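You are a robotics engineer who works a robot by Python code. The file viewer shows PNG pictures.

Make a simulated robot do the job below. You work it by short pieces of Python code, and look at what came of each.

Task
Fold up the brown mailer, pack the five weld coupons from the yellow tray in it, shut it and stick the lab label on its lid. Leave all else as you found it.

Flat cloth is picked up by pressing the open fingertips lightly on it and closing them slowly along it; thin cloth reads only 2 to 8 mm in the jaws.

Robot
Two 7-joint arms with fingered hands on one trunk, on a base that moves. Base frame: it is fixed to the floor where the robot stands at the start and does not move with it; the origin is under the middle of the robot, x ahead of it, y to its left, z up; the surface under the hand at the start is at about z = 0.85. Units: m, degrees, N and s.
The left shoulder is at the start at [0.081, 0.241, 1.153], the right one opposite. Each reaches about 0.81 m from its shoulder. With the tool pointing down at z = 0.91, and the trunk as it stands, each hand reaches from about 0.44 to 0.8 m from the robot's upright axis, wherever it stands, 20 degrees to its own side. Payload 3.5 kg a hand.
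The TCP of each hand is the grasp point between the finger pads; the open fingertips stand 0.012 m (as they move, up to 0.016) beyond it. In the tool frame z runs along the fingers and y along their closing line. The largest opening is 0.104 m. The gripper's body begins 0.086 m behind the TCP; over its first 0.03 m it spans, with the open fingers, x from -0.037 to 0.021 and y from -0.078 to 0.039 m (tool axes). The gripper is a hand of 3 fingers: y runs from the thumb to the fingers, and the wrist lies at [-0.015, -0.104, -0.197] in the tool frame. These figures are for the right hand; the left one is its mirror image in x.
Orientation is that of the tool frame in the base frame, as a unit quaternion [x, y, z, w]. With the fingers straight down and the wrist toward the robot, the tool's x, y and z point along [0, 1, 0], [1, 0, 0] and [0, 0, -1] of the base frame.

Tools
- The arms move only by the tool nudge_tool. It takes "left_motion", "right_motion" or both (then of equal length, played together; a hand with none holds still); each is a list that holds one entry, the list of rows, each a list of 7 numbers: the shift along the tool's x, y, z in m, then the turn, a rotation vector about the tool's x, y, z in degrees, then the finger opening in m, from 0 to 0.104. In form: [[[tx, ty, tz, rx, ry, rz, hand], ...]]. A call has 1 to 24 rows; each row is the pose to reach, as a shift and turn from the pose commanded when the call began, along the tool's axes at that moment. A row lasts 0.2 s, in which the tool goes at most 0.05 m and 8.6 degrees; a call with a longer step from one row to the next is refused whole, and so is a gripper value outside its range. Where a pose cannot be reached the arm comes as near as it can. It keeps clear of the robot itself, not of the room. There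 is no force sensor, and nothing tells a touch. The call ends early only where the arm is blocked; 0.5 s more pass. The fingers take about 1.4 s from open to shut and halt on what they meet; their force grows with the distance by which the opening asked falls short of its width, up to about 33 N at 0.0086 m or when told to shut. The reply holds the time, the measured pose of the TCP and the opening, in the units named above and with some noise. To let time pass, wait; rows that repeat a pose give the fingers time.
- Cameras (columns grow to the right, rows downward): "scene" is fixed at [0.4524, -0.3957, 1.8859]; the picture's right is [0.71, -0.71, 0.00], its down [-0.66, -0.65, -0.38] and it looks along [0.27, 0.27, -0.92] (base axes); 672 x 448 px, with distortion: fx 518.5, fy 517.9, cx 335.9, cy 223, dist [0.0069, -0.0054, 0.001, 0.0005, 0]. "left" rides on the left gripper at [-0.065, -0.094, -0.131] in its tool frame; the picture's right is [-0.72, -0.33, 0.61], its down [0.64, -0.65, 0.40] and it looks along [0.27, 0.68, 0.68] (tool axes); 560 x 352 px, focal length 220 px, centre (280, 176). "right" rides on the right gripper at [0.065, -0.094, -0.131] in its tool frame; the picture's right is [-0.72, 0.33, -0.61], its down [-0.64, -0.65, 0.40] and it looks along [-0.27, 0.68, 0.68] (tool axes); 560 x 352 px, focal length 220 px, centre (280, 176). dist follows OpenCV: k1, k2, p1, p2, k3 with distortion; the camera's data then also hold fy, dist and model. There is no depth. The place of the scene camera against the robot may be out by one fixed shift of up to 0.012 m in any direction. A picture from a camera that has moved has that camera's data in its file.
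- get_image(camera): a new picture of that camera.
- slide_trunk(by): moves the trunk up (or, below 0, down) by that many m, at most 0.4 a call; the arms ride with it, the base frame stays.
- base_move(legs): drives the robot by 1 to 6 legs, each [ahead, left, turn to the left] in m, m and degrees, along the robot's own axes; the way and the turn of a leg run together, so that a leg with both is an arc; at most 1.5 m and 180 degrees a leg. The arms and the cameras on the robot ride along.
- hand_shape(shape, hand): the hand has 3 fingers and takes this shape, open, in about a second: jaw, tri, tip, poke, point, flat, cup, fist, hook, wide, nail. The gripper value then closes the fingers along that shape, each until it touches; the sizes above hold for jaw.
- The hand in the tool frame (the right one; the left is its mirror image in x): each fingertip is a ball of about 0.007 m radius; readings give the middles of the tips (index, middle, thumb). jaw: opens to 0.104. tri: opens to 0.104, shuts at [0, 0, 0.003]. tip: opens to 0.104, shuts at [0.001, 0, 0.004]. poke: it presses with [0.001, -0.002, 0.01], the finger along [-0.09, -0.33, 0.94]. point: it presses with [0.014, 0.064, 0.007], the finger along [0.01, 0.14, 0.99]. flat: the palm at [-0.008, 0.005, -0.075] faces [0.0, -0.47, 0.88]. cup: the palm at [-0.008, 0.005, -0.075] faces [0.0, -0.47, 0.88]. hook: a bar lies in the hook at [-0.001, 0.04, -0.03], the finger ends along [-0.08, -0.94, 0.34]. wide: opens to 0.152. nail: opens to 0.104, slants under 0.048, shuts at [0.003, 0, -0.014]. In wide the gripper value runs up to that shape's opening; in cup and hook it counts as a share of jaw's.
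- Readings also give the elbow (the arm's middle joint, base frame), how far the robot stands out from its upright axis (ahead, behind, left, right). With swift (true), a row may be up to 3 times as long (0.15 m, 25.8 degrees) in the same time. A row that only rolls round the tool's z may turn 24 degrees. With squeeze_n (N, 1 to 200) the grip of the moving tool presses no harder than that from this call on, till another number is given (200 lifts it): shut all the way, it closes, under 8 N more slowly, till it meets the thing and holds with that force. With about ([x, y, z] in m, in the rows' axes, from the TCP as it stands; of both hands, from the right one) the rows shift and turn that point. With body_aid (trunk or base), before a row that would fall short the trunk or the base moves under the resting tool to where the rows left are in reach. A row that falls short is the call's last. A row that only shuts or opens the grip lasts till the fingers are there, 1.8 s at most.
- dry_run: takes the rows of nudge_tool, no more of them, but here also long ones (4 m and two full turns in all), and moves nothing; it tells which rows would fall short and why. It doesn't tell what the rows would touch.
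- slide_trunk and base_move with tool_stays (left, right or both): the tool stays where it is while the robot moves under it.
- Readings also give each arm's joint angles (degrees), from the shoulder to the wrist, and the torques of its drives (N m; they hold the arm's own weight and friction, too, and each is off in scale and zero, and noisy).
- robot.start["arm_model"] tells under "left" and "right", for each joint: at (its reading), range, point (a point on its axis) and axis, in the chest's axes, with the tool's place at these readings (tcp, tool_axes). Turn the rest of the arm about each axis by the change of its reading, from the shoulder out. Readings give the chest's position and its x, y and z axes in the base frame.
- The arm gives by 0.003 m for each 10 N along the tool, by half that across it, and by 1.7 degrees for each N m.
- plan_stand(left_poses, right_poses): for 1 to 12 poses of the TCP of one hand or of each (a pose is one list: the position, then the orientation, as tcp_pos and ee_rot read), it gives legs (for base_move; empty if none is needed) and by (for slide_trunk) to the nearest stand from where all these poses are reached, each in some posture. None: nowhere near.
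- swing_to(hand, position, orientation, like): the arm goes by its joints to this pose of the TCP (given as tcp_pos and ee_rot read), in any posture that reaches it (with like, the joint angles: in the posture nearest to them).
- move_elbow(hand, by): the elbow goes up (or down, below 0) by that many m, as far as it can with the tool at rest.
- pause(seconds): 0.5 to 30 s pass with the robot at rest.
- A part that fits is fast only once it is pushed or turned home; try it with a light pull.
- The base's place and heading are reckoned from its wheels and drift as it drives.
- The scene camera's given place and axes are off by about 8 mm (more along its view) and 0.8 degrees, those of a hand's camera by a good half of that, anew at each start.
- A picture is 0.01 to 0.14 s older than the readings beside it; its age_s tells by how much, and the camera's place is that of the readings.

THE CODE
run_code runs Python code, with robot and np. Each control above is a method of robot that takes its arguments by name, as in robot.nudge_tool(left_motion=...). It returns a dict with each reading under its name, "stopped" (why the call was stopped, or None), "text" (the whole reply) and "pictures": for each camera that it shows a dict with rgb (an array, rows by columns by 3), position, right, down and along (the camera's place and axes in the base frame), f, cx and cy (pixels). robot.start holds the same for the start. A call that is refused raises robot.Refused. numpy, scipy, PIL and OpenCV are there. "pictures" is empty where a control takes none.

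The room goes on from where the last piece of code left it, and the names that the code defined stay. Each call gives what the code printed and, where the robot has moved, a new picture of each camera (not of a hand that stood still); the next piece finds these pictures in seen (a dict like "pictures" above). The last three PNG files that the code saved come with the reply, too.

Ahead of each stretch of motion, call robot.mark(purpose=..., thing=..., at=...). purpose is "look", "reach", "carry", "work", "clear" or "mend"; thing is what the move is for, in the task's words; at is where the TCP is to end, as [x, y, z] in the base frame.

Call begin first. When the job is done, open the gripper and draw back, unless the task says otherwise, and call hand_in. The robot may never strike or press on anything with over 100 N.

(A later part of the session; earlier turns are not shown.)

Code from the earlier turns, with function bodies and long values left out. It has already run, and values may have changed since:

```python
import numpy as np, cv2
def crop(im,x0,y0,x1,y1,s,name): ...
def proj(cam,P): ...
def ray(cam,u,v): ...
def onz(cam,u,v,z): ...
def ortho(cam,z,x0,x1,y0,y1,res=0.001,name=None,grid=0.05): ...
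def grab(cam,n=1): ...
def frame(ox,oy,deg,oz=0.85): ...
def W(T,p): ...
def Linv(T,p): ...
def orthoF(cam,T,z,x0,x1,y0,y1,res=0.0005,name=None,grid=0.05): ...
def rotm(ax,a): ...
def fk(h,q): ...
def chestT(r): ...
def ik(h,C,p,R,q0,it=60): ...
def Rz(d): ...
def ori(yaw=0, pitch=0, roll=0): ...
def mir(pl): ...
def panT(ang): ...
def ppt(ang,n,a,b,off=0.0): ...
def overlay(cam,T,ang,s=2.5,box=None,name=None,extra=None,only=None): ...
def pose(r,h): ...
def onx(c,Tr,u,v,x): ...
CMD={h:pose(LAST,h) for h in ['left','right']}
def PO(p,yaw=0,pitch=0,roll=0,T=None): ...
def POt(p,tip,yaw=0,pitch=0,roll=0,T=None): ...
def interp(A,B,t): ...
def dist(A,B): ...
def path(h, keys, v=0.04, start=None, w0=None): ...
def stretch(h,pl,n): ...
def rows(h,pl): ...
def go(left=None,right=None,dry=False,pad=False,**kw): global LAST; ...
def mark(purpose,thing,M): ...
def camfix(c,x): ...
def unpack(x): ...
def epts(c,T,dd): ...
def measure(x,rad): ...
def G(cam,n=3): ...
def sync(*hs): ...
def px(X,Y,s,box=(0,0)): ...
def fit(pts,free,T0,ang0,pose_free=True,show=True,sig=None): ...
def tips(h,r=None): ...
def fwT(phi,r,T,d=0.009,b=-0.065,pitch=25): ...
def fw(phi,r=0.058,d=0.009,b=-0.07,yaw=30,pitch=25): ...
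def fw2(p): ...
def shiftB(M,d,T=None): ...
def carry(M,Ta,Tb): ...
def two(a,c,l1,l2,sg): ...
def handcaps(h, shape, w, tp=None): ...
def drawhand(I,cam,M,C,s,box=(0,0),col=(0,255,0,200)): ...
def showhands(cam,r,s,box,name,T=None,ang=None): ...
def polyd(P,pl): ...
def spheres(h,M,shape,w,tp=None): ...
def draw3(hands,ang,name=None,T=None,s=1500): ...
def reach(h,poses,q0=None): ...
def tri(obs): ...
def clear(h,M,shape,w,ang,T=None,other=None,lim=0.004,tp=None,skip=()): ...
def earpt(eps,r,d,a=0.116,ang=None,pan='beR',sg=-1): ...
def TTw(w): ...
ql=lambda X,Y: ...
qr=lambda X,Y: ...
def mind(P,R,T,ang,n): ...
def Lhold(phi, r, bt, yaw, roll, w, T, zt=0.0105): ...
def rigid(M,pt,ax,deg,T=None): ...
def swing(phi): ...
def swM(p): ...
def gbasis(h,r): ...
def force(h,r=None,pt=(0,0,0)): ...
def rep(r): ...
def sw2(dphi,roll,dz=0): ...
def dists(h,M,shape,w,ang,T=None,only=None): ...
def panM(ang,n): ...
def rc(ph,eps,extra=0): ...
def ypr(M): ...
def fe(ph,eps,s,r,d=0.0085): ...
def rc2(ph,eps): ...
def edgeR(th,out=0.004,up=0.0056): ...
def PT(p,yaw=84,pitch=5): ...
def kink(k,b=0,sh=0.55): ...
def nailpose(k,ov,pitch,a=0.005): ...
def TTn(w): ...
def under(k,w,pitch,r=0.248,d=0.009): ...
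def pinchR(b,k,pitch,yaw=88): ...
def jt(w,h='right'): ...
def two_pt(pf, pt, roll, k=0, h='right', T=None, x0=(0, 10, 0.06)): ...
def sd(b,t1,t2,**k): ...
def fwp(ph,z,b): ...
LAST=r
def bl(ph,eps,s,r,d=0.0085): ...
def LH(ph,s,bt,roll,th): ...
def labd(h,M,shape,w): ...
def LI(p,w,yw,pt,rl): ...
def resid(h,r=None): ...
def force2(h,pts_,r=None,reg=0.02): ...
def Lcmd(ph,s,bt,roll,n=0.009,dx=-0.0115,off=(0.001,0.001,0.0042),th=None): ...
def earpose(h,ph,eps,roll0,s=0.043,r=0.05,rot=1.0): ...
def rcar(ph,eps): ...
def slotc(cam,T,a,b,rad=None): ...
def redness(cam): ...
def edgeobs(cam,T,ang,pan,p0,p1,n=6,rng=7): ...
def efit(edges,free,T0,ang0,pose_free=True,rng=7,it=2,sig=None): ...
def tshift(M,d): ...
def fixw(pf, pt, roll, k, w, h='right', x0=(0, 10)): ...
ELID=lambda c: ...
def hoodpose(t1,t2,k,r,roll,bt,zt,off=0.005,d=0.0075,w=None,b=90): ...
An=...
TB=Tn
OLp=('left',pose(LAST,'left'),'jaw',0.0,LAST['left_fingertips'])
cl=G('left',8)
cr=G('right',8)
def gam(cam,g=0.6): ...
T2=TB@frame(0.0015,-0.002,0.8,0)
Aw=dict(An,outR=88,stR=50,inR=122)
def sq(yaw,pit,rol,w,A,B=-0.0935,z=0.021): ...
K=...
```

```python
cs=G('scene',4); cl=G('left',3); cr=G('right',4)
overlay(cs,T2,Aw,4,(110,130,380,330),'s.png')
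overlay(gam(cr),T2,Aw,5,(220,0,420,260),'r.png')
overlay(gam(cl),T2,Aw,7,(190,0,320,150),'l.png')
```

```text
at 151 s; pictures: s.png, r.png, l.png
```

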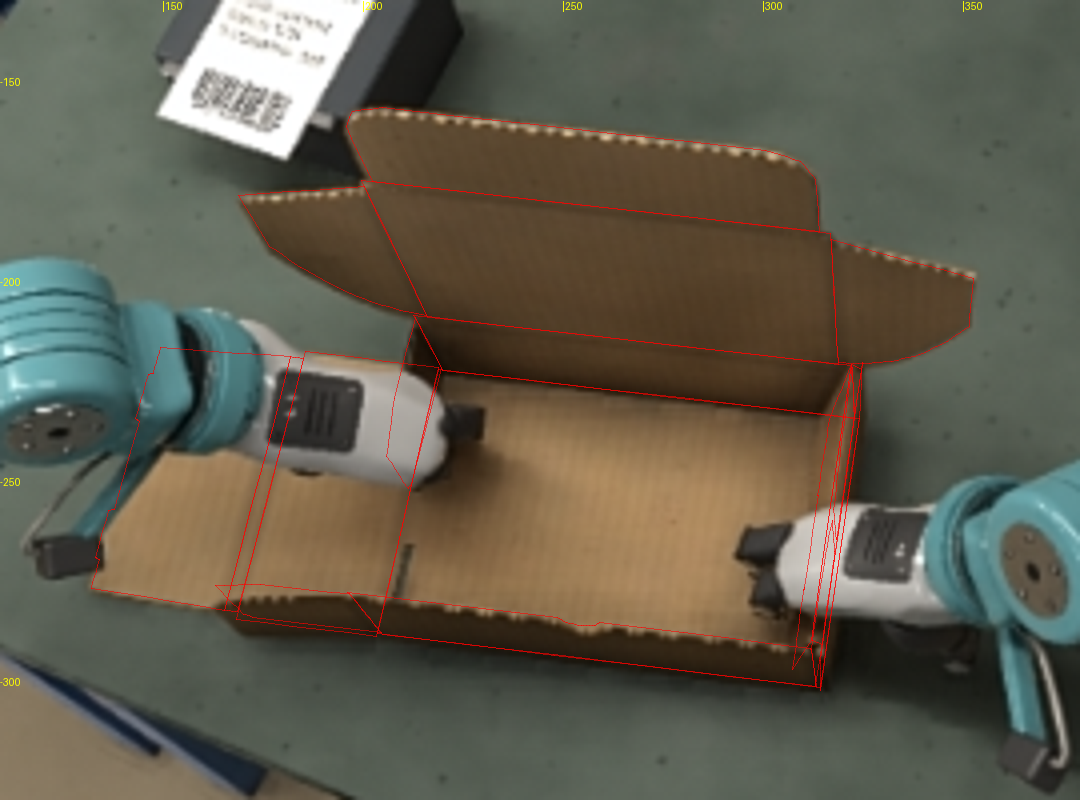

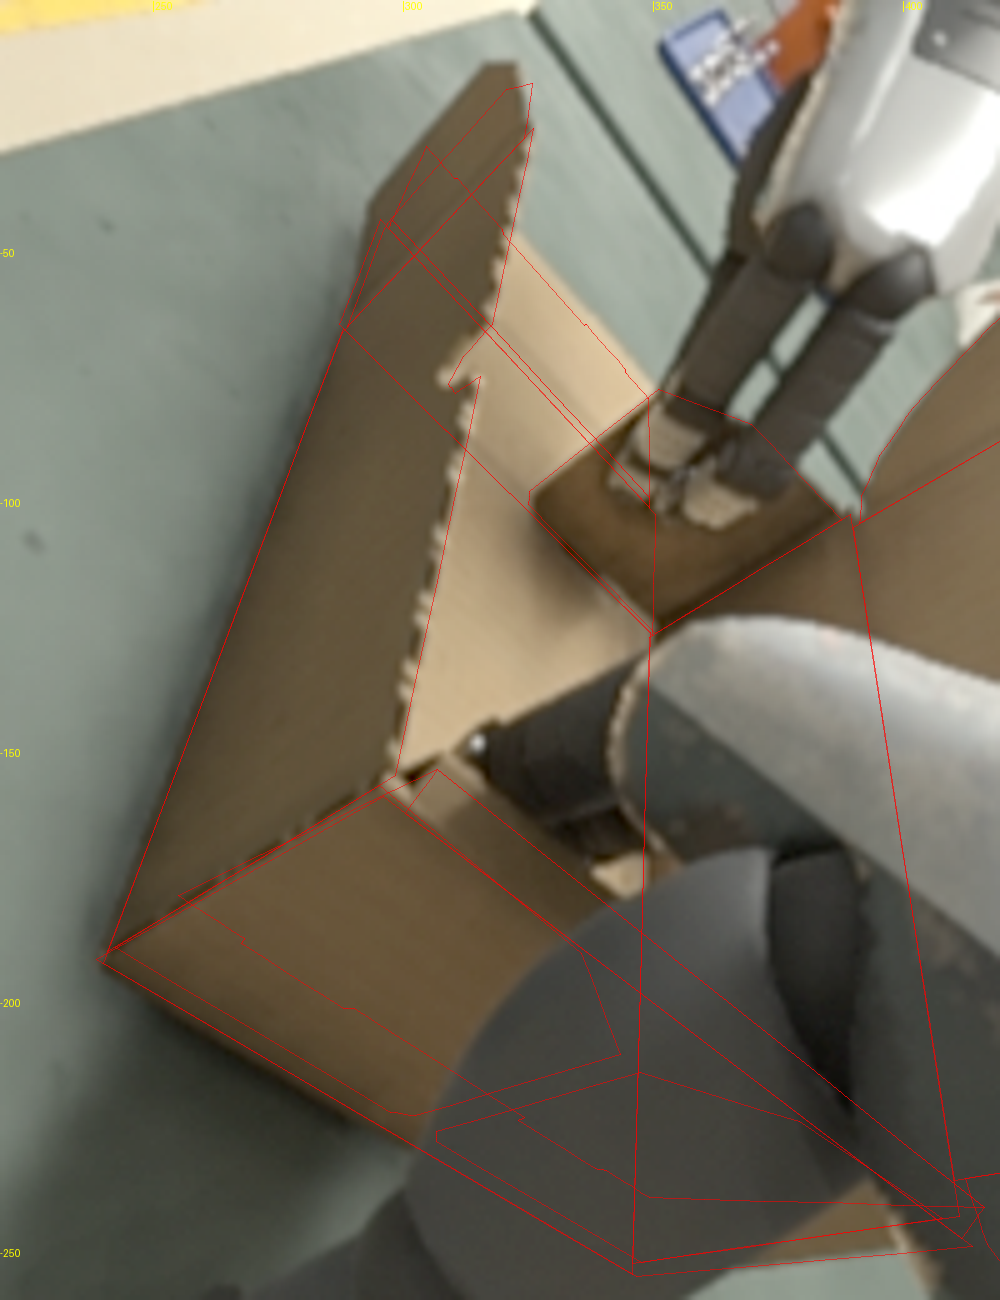

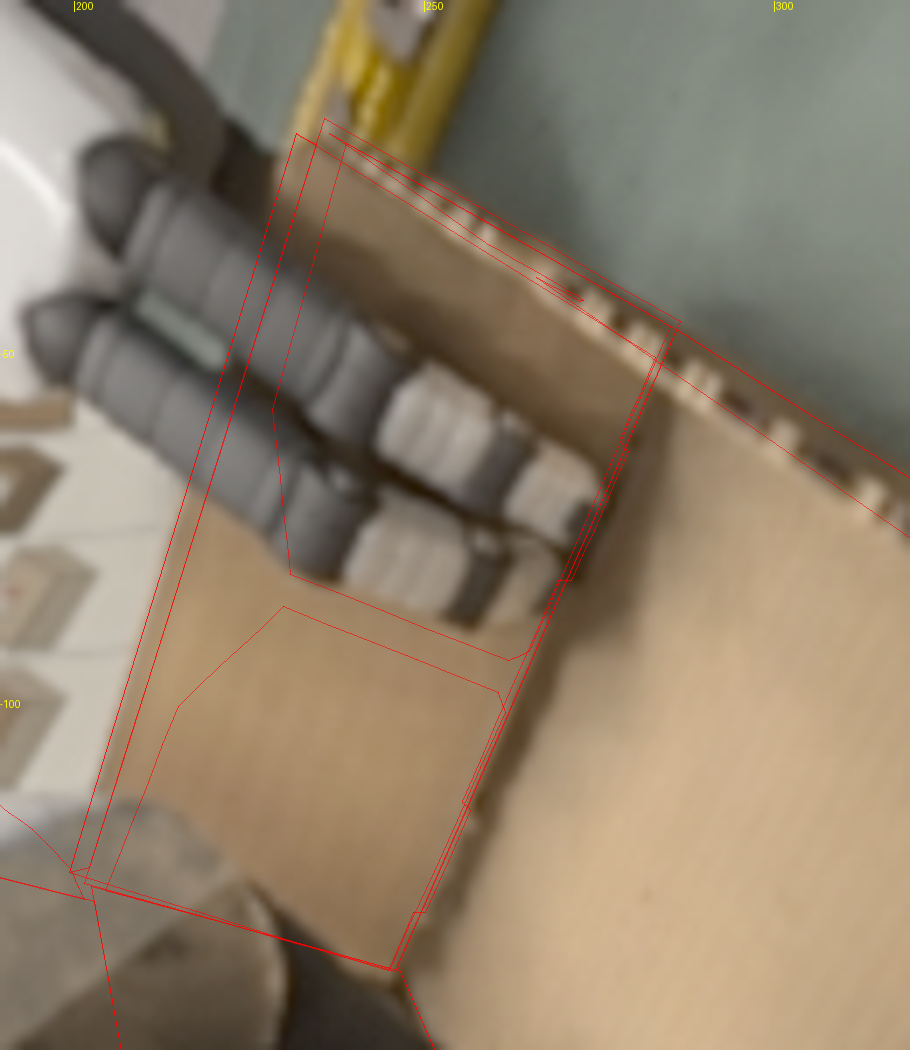

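```python
TB=T2
p0=Linv(TB,W(CMD['right'],jt(0.078)[1])); print(p0,ypr(CMD['right']))
K=[]
for i,(w,B,yaw) in enumerate([(0.066,p0[1]-0.001,84),(0.053,p0[1]-0.002,88),(0.040,p0[1]-0.003,89),(0.027,p0[1]-0.005,90),(0.014,-0.0985,90),(0.0075,-0.1008,90)]):
    K.append((POt((p0[0]-0.001,B,0.021),jt(w)[1],yaw,0,0),w))
K.append((K[-1][0],0.0))
for M,w in K: print(np.round(Linv(TB,W(M,jt(w))),4).tolist(),clear('right',M,'jaw',w,Aw,other=OLp,lim=0.004))
mark('work','right side wall of the mailer',K[-1][0])
r=go(right=K,squeeze_n=20)
print(tips('right'),tips('left')); print([l for l in r['text'].split('\n') if 'click' in l.lower() or 'hear' in l.lower()])
```

```text
[-0.0252752  -0.09115599  0.021     ] [78. -2. -2.]
[[-0.0432, -0.0904, 0.021], [-0.0263, -0.0922, 0.021], [-0.0457, -0.1716, 0.0225]] middle1|inR:1 index1|inR:3
[[-0.0433, -0.0926, 0.021], [-0.0263, -0.0932, 0.021], [-0.0396, -0.1607, 0.0225]] middle1|inR:-0 index1|inR:0
[[-0.0433, -0.0939, 0.021], [-0.0263, -0.0942, 0.021], [-0.0382, -0.149, 0.0225]] middle1|inR:-1 index1|inR:-1
[[-0.0433, -0.0962, 0.021], [-0.0263, -0.0962, 0.021], [-0.0373, -0.1382, 0.0225]] middle1|inR:-3 index1|inR:-3 index2|inR:3 middle2|inR:3
[[-0.0433, -0.0985, 0.021], [-0.0263, -0.0985, 0.021], [-0.0373, -0.1275, 0.0225]] index1|inR:-5 middle1|inR:-5 middle2|inR:0 index2|inR:0 thumb1|outR:3
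[[-0.0433, -0.1008, 0.021], [-0.0263, -0.1008, 0.021], [-0.0373, -0.1233, 0.0225]] middle1|inR:-8 index1|inR:-8 middle2|inR:-2 index2|inR:-2 thumb1|outR:-1 thumb1|feR:2 middle1|feR:3 index1|feR:3 thumb2|outR:3
[[-0.0433, -0.1046, 0.021], [-0.0263, -0.1046, 0.021], [-0.0373, -0.1196, 0.0225]] middle1|inR:-8 index1|inR:-8 middle2|inR:-6 index2|inR:-6 thumb1|outR:-5 thumb1|feR:-2 middle1|feR:-1 index1|feR:-1 thumb2|outR:-0 middle2|feR:2 index2|feR:2 middle1|outR:2 index1|outR:2 thumb2|feR:4
t 153.4 stopped None
  left box [0.0194 0.1069 0.0395] err mm [ 0.9 -1.6  9.9] deg 0.9 w 0.0016 jaw q [46.0, 37.7, -51.5, 110.7, 57.6, -61.9, -36.7]
     tips [[-0.0044, 0.0006, 0.0017], [0.0109, 0.0016, 0.002], [0.0, -0.0111, 0.0007]] tq [2.35, 3.61, -0.4, -1.23, 0.0, -1.56, 0.11] elbow [-0.183  0.444  0.181]
  right box [-0.0386 -0.112   0.024 ] err mm [-1.3  0.1 -1. ] deg 0.2 w 0.0258 jaw q [90.8, 41.8, -108.3, 94.0, 118.9, -45.2, -63.2]
     tips [[0.0058, 0.0195, 0.003], [-0.0106, 0.0201, 0.0024], [0.001, -0.0094, 0.0001]] tq [16.73, 1.18, 6.17, 0.16, 0.09, 0.03, 0.2] elbow [-0.216 -0.385  0.329]
  TEXT: ["right joints allow a turn about the tool's z of: [20.0, -140.0]"]
  force L [  0.2   0.1 -18.4] R [-0.  -3.1  1. ]
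[[-0.04443993 -0.09248603  0.02097523]
 [-0.02804175 -0.09183806  0.02157523]
 [-0.0395554  -0.12137187  0.02387523]] [[0.01591759 0.10641452 0.03632057]
 [0.03029474 0.10511226 0.04149568]
 [0.01992956 0.11803612 0.03878885]]
[]
at 153 s; pictures: scene, right
```

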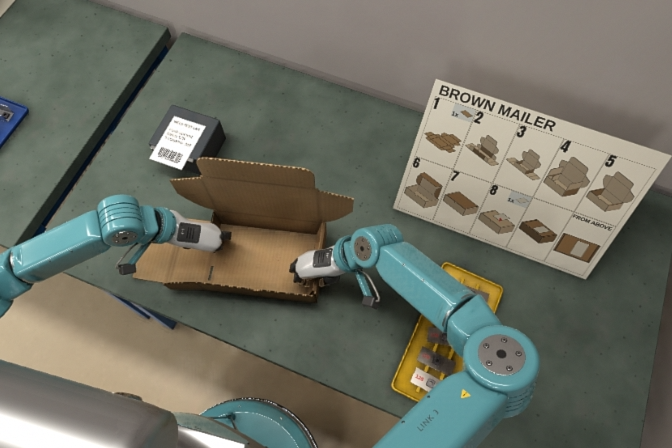

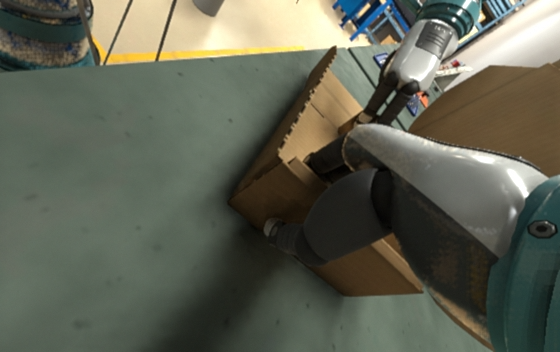

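```python
cs=G('scene',4); cl=G('left',4); cr=G('right',4)
overlay(gam(cr),TB,Aw,6,(220,100,440,310),'r.png')
overlay(gam(cl),TB,Aw,7,(190,0,320,150),'l.png')
overlay(gam(cr),TB,None,14,(265,135,345,205),'r2.png')
print(LAST['text'])
```

```text
clock: 153.4
left_tcp_pos: [0.5417, 0.0526, 0.8908]
left_ee_rot: [0.931, 0.317, 0.172, -0.057]
left_gripper_width: 0.0016
left_shape: jaw
left_fingertips: [[-0.0044, 0.0006, 0.0017], [0.0109, 0.0016, 0.002], [0.0, -0.0111, 0.0007]]
left_joint angles: [46.0, 37.7, -51.5, 110.7, 57.6, -61.9, -36.7]
left_joint torques: [2.35, 3.61, -0.4, -1.23, 0.0, -1.56, 0.11]
left_elbow: [0.173, 0.1884, 1.0319]
right_tcp_pos: [0.6338, -0.1543, 0.8753]
right_ee_rot: [-0.334, 0.943, 0.0, 0.0]
right_gripper_width: 0.0258
right_shape: jaw
right_fingertips: [[0.0058, 0.0195, 0.003], [-0.0106, 0.0201, 0.0024], [0.001, -0.0094, 0.0001]]
right_joint angles: [90.8, 41.8, -108.3, 94.0, 118.9, -45.2, -63.2]
right_joint torques: [16.73, 1.18, 6.17, 0.16, 0.09, 0.03, 0.2]
right_elbow: [0.667, -0.4781, 1.1805]
right joints allow a turn about the tool's z of: [20.0, -140.0]
trunk travel left (down, up): [-0.31, 0.445]
robot x, y, heading: [0.1917, -0.2807, 32.1]
stands out: [0.53, 0.24, 0.481, 0.494]
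chest position: [0.2226, -0.2597, 1.2155]
chest axes: [[0.8435, 0.5239, -0.118], [-0.5276, 0.8495, 0.0001], [0.1003, 0.0622, 0.993]]
at 154 s; pictures: r.png, l.png, r2.png
```

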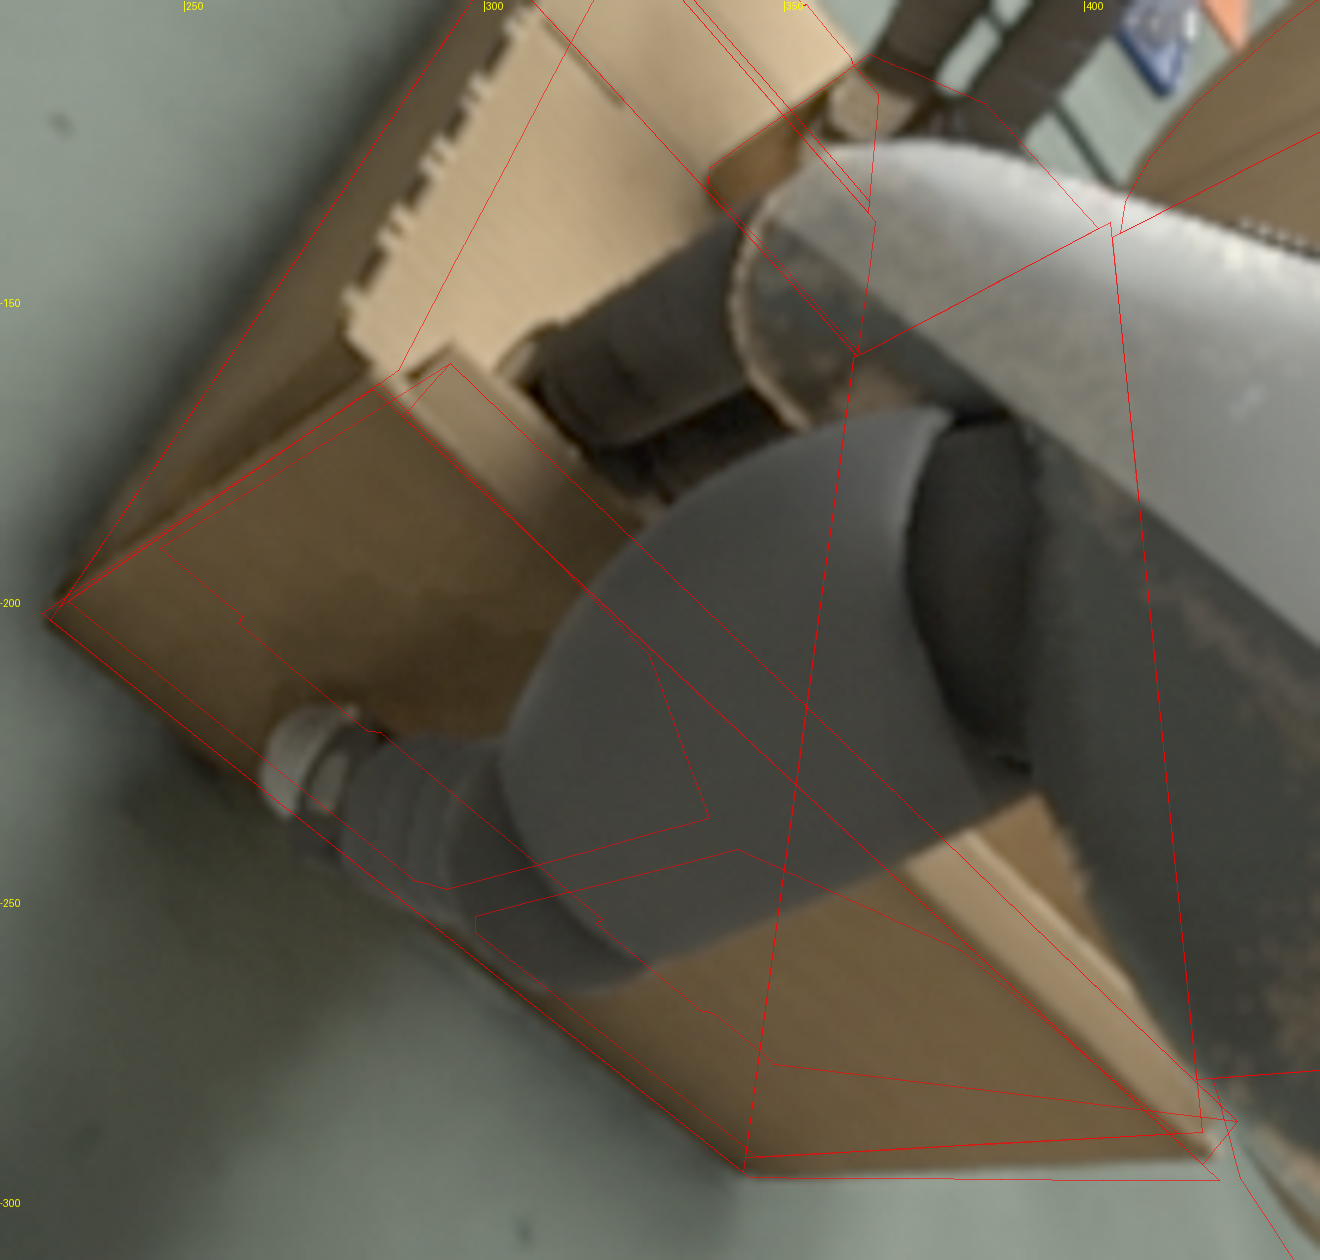

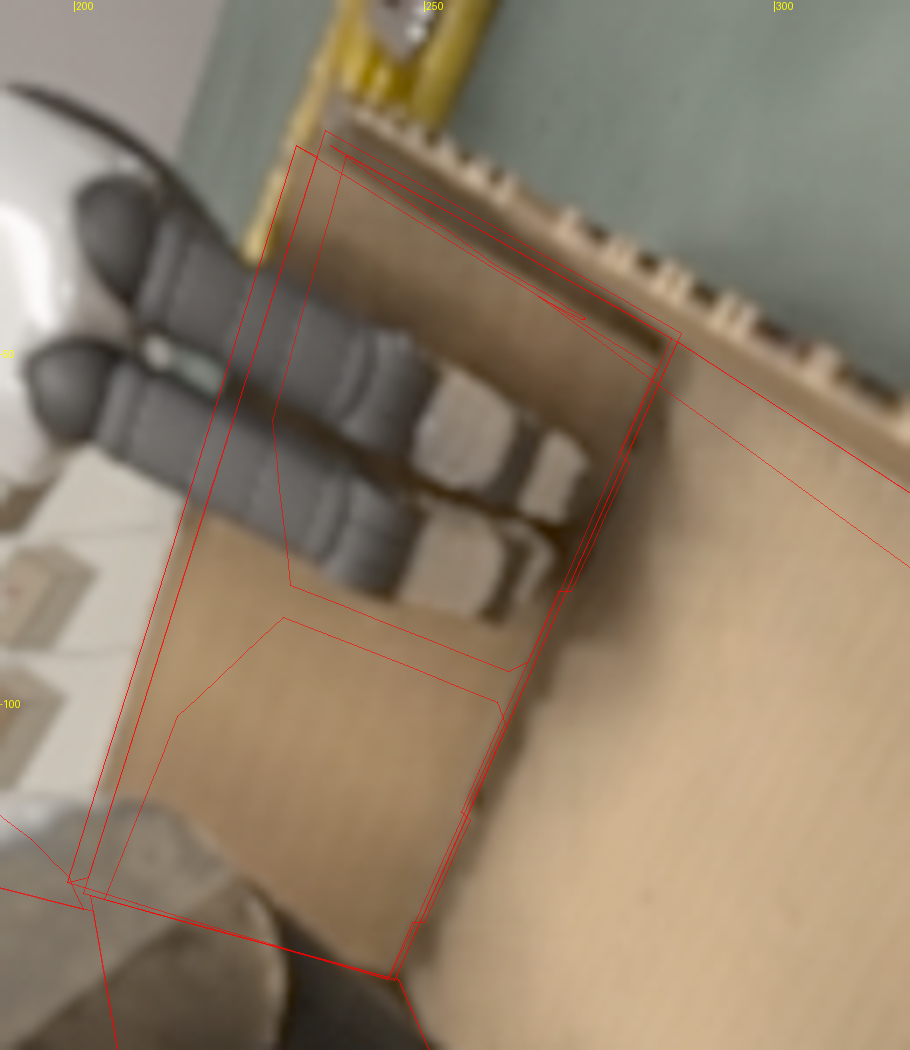

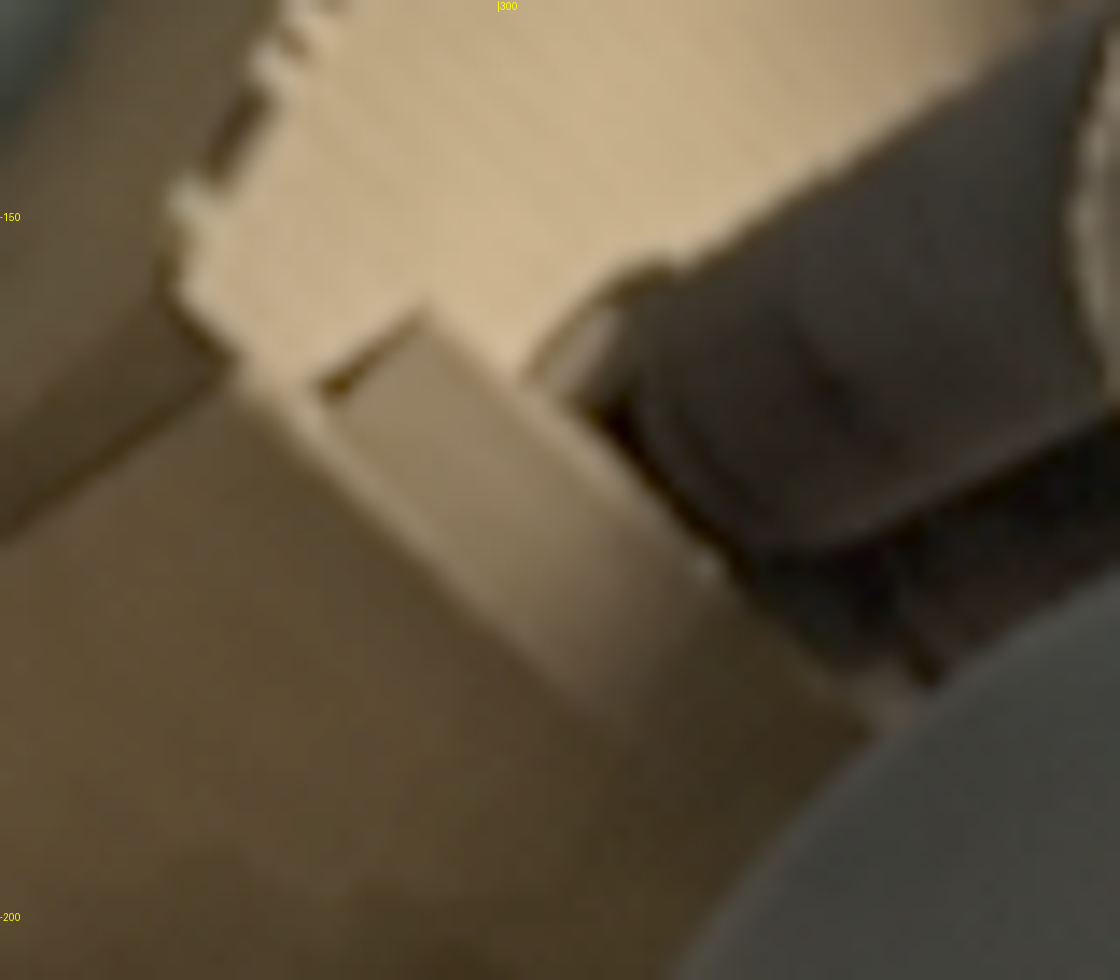

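```python
M=shiftB(CMD['right'],(0,0.001,-0.008))
mark('work','right side wall of the mailer',M)
r=go(right=path('right',[(M,0.0,0.003)]))
print(tips('right')); 
cl=G('left',4); cr=G('right',4)
overlay(gam(cr),TB,Aw,6,(220,100,440,310),'r.png')
overlay(gam(cl),TB,Aw,7,(190,0,320,150),'l.png')
```

```text
t 154.9 stopped None
  left box [0.0194 0.107  0.0395] err mm [ 0.9 -1.6  9.9] deg 0.9 w 0.0016 jaw q [46.0, 37.7, -51.5, 110.5, 57.5, -61.8, -36.8]
     tips [[-0.0044, 0.0006, 0.0017], [0.0109, 0.0016, 0.002], [0.0, -0.0111, 0.0007]] tq [2.22, 3.23, -0.78, -0.77, 0.24, -1.64, 0.14] elbow [-0.183  0.444  0.181]
  right box [-0.0381 -0.1131  0.0223] err mm [-0.8 -2.1  5.3] deg 0.3 w 0.0209 jaw q [90.2, 41.6, -108.0, 93.6, 118.7, -45.1, -63.6]
     tips [[0.0049, 0.0146, 0.0028], [-0.0112, 0.0165, 0.0023], [0.0007, -0.0087, -0.0002]] tq [11.25, -0.18, 3.66, 0.38, -0.4, 0.99, 0.1] elbow [-0.218 -0.384  0.327]
  TEXT: ["right joints allow a turn about the tool's z of: [20.0, -140.0]"]
  force L [ -1.1  -0.  -18.1] R [  3.8   4.  -13.5]
[[-0.04308048 -0.09854798  0.01949947]
 [-0.02699146 -0.09656076  0.02001384]
 [-0.03875485 -0.12183025  0.02245837]]
at 155 s; pictures: scene, right, r.png, l.png
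```

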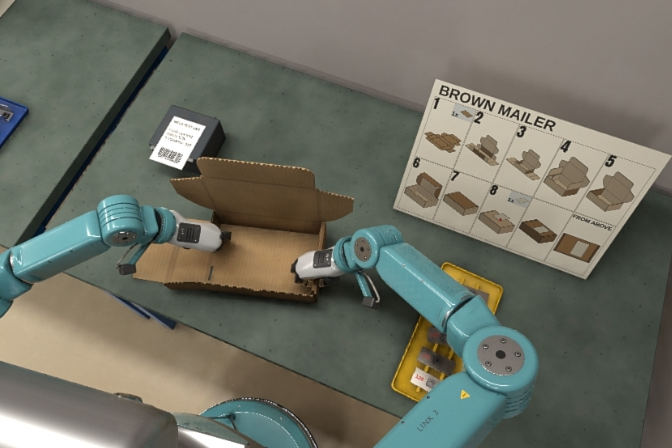

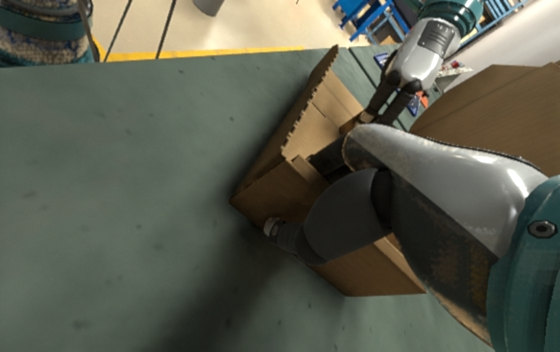

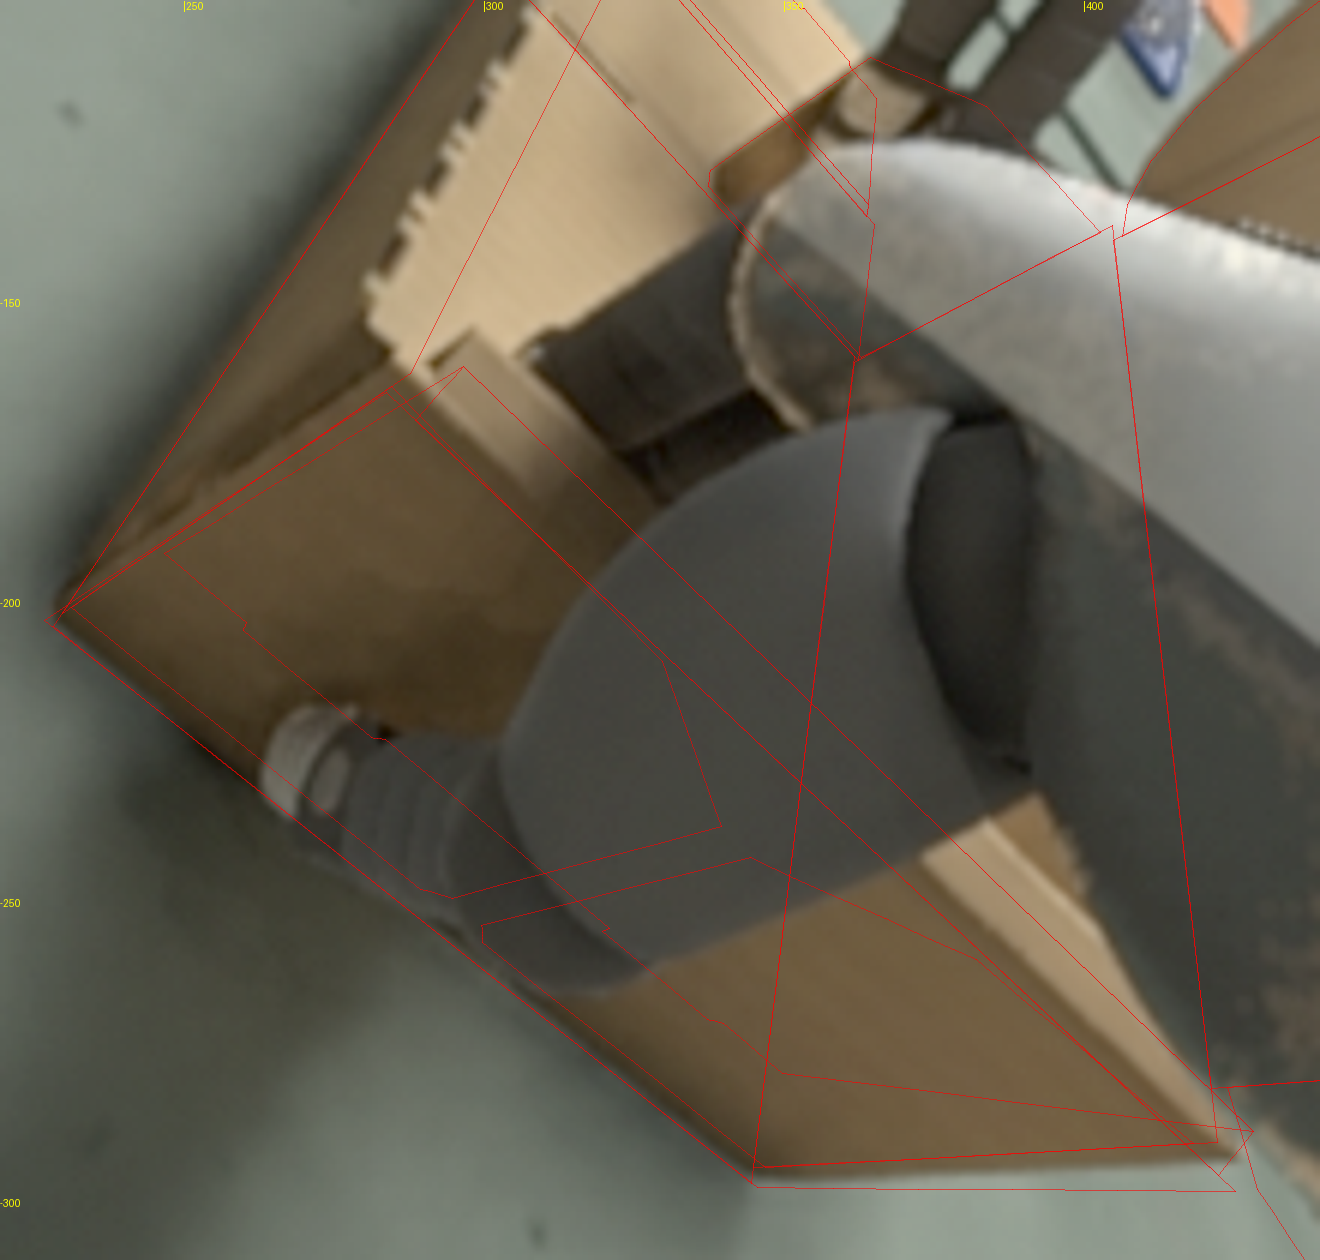

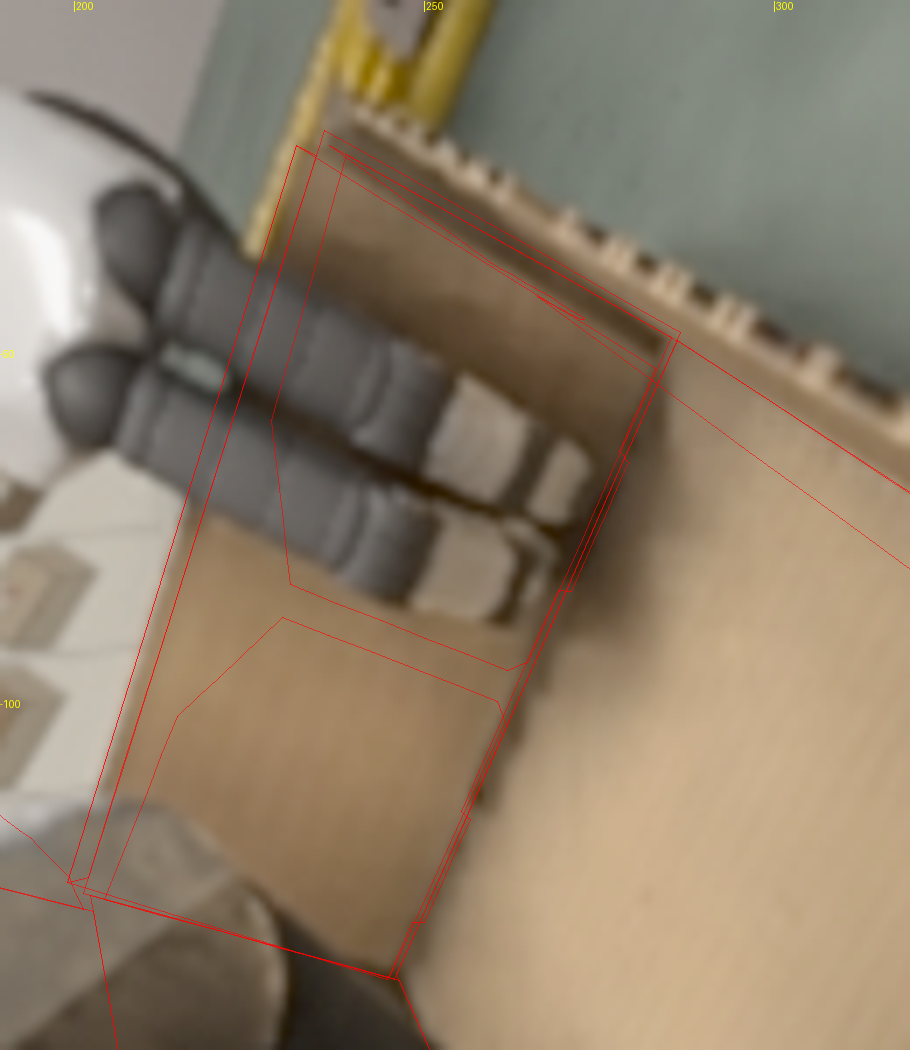

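```python
M=shiftB(CMD['right'],(-0.001,-0.002,0.001))
r=go(right=[(M,0.0),(M,0.0)],squeeze_n=200)
print(tips('right')); print(r['text'][:300])
cl=G('left',4); cr=G('right',4)
overlay(gam(cr),TB,None,6,(220,100,440,310),'r.png')
overlay(gam(cl),TB,None,7,(190,0,320,150),'l.png')
```

```text
t 155.8 stopped None
  left box [0.0194 0.1069 0.0395] err mm [ 0.9 -1.6  9.9] deg 0.9 w 0.0016 jaw q [46.0, 37.7, -51.5, 110.6, 57.5, -61.8, -36.8]
     tips [[-0.0044, 0.0006, 0.0017], [0.0109, 0.0016, 0.002], [0.0, -0.0111, 0.0007]] tq [2.33, 3.18, -0.52, -0.76, 0.22, -1.64, 0.12] elbow [-0.183  0.444  0.181]
  right box [-0.0394 -0.1138  0.0196] err mm [-1.2 -0.8  1.6] deg 0.3 w 0.0166 jaw q [90.1, 42.0, -108.0, 93.7, 118.8, -45.2, -63.9]
     tips [[0.0008, 0.0127, 0.0026], [-0.0121, 0.0135, 0.0012], [-0.0003, -0.0074, -0.0006]] tq [12.72, -0.88, 4.8, 0.12, -0.19, 1.1, 0.14] elbow [-0.22  -0.387  0.323]
  TEXT: ["right joints allow a turn about the tool's z of: [20.0, -140.0]"]
  force L [ -1.1   0.3 -17.6] R [  3.8   4.  -10.3]
[[-0.04032221 -0.10114323  0.01698526]
 [-0.02742416 -0.10027348  0.01836148]
 [-0.03910607 -0.121239    0.02016971]]
clock: 155.8
left_tcp_pos: [0.5417, 0.0526, 0.8908]
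left_ee_rot: [0.931, 0.317, 0.172, -0.058]
left_gripper_width: 0.0016
left_shape: jaw
left_fingertips: [[-0.0044, 0.0006, 0.0017], [0.0109, 0.0016, 0.002], [0.0, -0.0111, 0.0007]]
left_joint angles: [46.0, 37.7, -51.5, 110.6, 57.5, -61.8, -36.8]
le
at 156 s; pictures: scene, right, r.png, l.png
```

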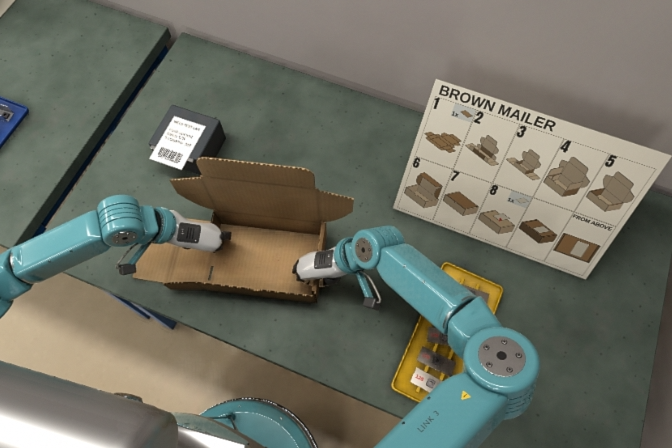

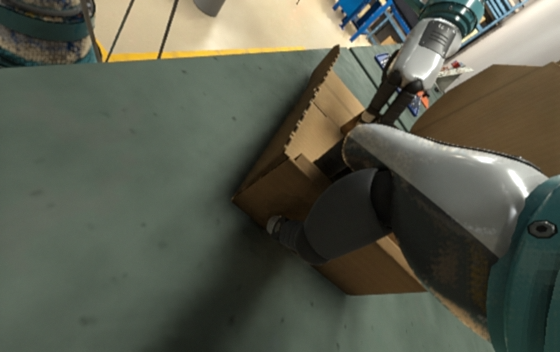

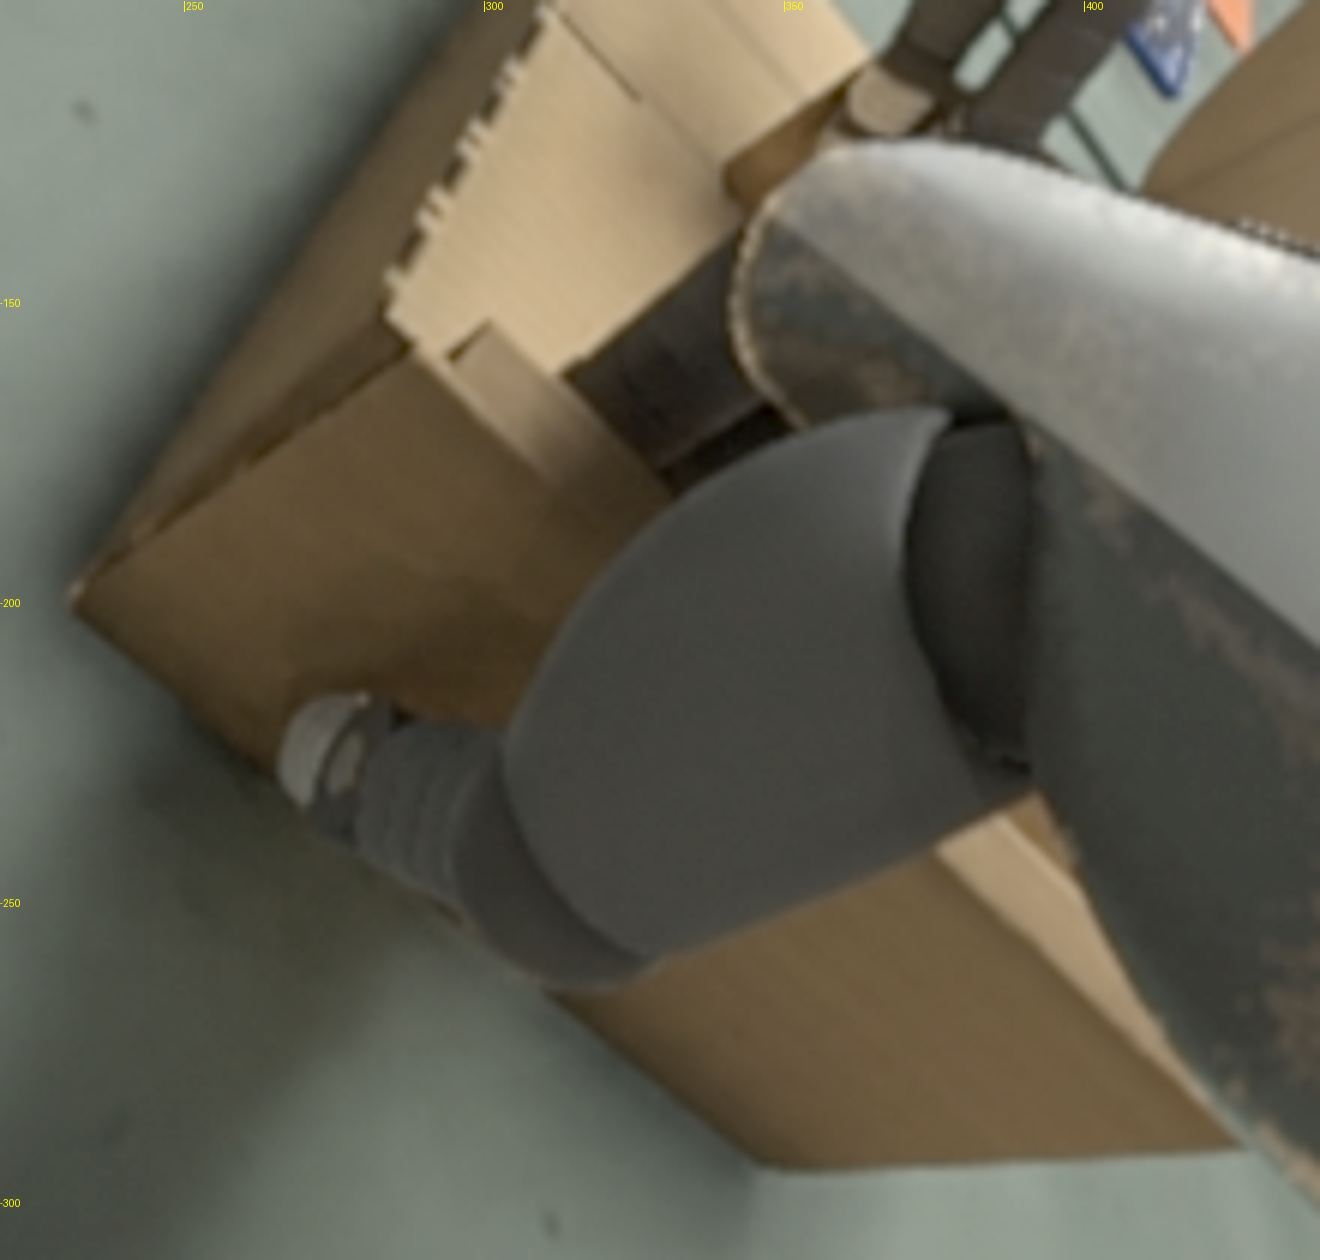

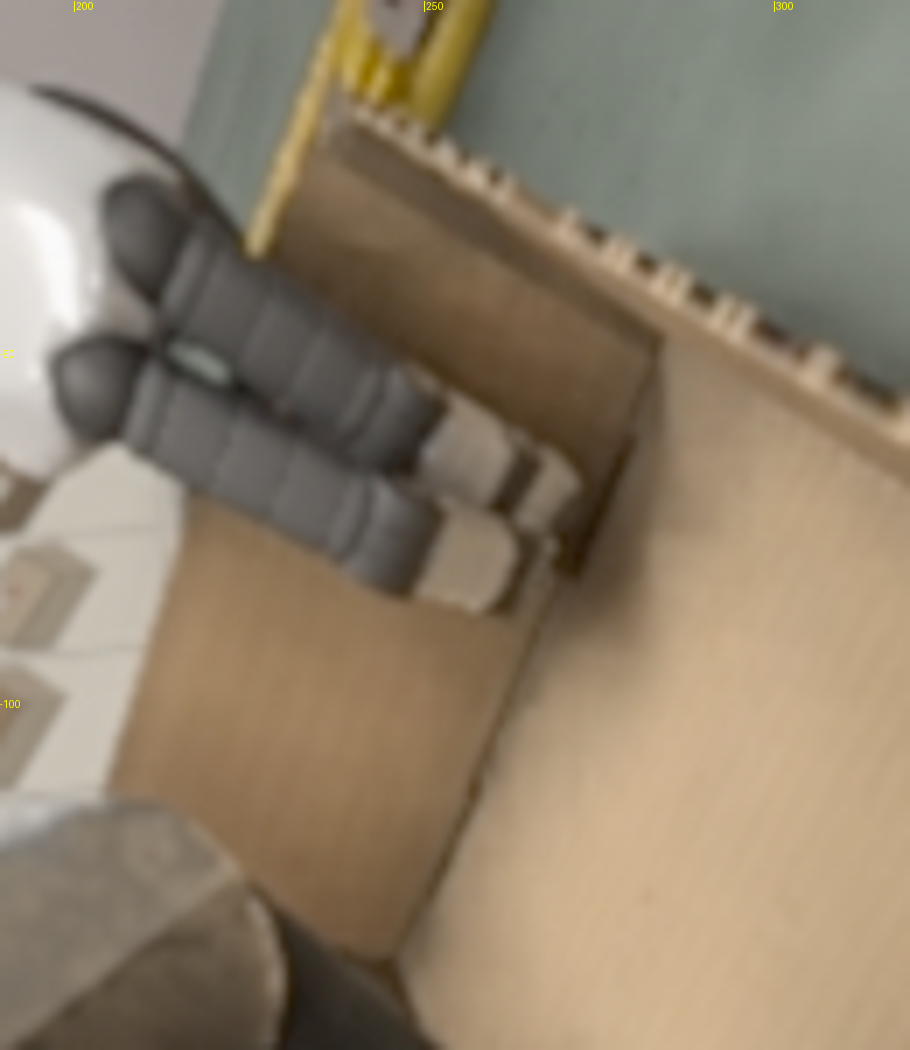

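```python
M=shiftB(CMD['right'],(-0.001,-0.0005,-0.008))
mark('work','right side wall of the mailer',M)
r=go(right=path('right',[(M,0.0,0.004)]))
print(tips('right')); print([k for k in r.keys()]); print(r['text'].split('\n')[-3:])
cl=G('left',4); cr=G('right',4)
overlay(gam(cr),TB,None,6,(220,100,440,310),'r.png')
overlay(gam(cl),TB,None,7,(190,0,320,150),'l.png')
```

```text
t 156.6 stopped None
  left box [0.0194 0.107  0.0395] err mm [ 0.9 -1.6  9.9] deg 1.0 w 0.0016 jaw q [46.0, 37.7, -51.6, 110.5, 57.5, -61.8, -36.9]
     tips [[-0.0044, 0.0006, 0.0017], [0.0109, 0.0016, 0.002], [0.0, -0.0111, 0.0007]] tq [1.98, 3.1, -0.7, -0.73, 0.41, -1.54, 0.16] elbow [-0.183  0.444  0.181]
  right box [-0.0375 -0.1137  0.019 ] err mm [ 1.7 -0.2  9. ] deg 0.3 w 0.0157 jaw q [89.5, 42.0, -107.7, 93.3, 118.7, -45.1, -64.3]
     tips [[0.0025, 0.0117, 0.0015], [-0.0108, 0.012, 0.0014], [0.0012, -0.0057, -0.0004]] tq [5.43, -1.52, 1.0, -0.57, -0.94, 1.16, -0.06] elbow [-0.218 -0.384  0.323]
  TEXT: ["right joints allow a turn about the tool's z of: [20.0, -140.0]"]
  force L [ -1.3  -0.5 -17.9] R [  5.4   7.4 -26.1]
[[-0.04007143 -0.10200853  0.01750349]
 [-0.02677276 -0.10167     0.01764724]
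 [-0.03872656 -0.11941048  0.01935369]]
['stopped', 'text', 'clock', 'left_tcp_pos', 'left_ee_rot', 'left_gripper_width', 'left_shape', 'left_fingertips', 'left_joint angles', 'left_joint torques', 'left_elbow', 'right_tcp_pos', 'right_ee_rot', 'right_gripper_width', 'right_shape', 'right_fingertips', 'right_joint angles', 'right_joint torques', 'right_elbow', "right joints allow a turn about the tool's z of", 'trunk travel left (down, up)', 'robot x, y, heading', 'stands out', 'chest position', 'chest axes', 'pictures']
['stands out: [0.529, 0.24, 0.481, 0.495]', 'chest position: [0.2206, -0.2596, 1.2172]', 'chest axes: [[0.8437, 0.524, -0.1166], [-0.5275, 0.8495, 0.0006], [0.0994, 0.061, 0.9932]]']
at 157 s; pictures: scene, r.png, l.png
```

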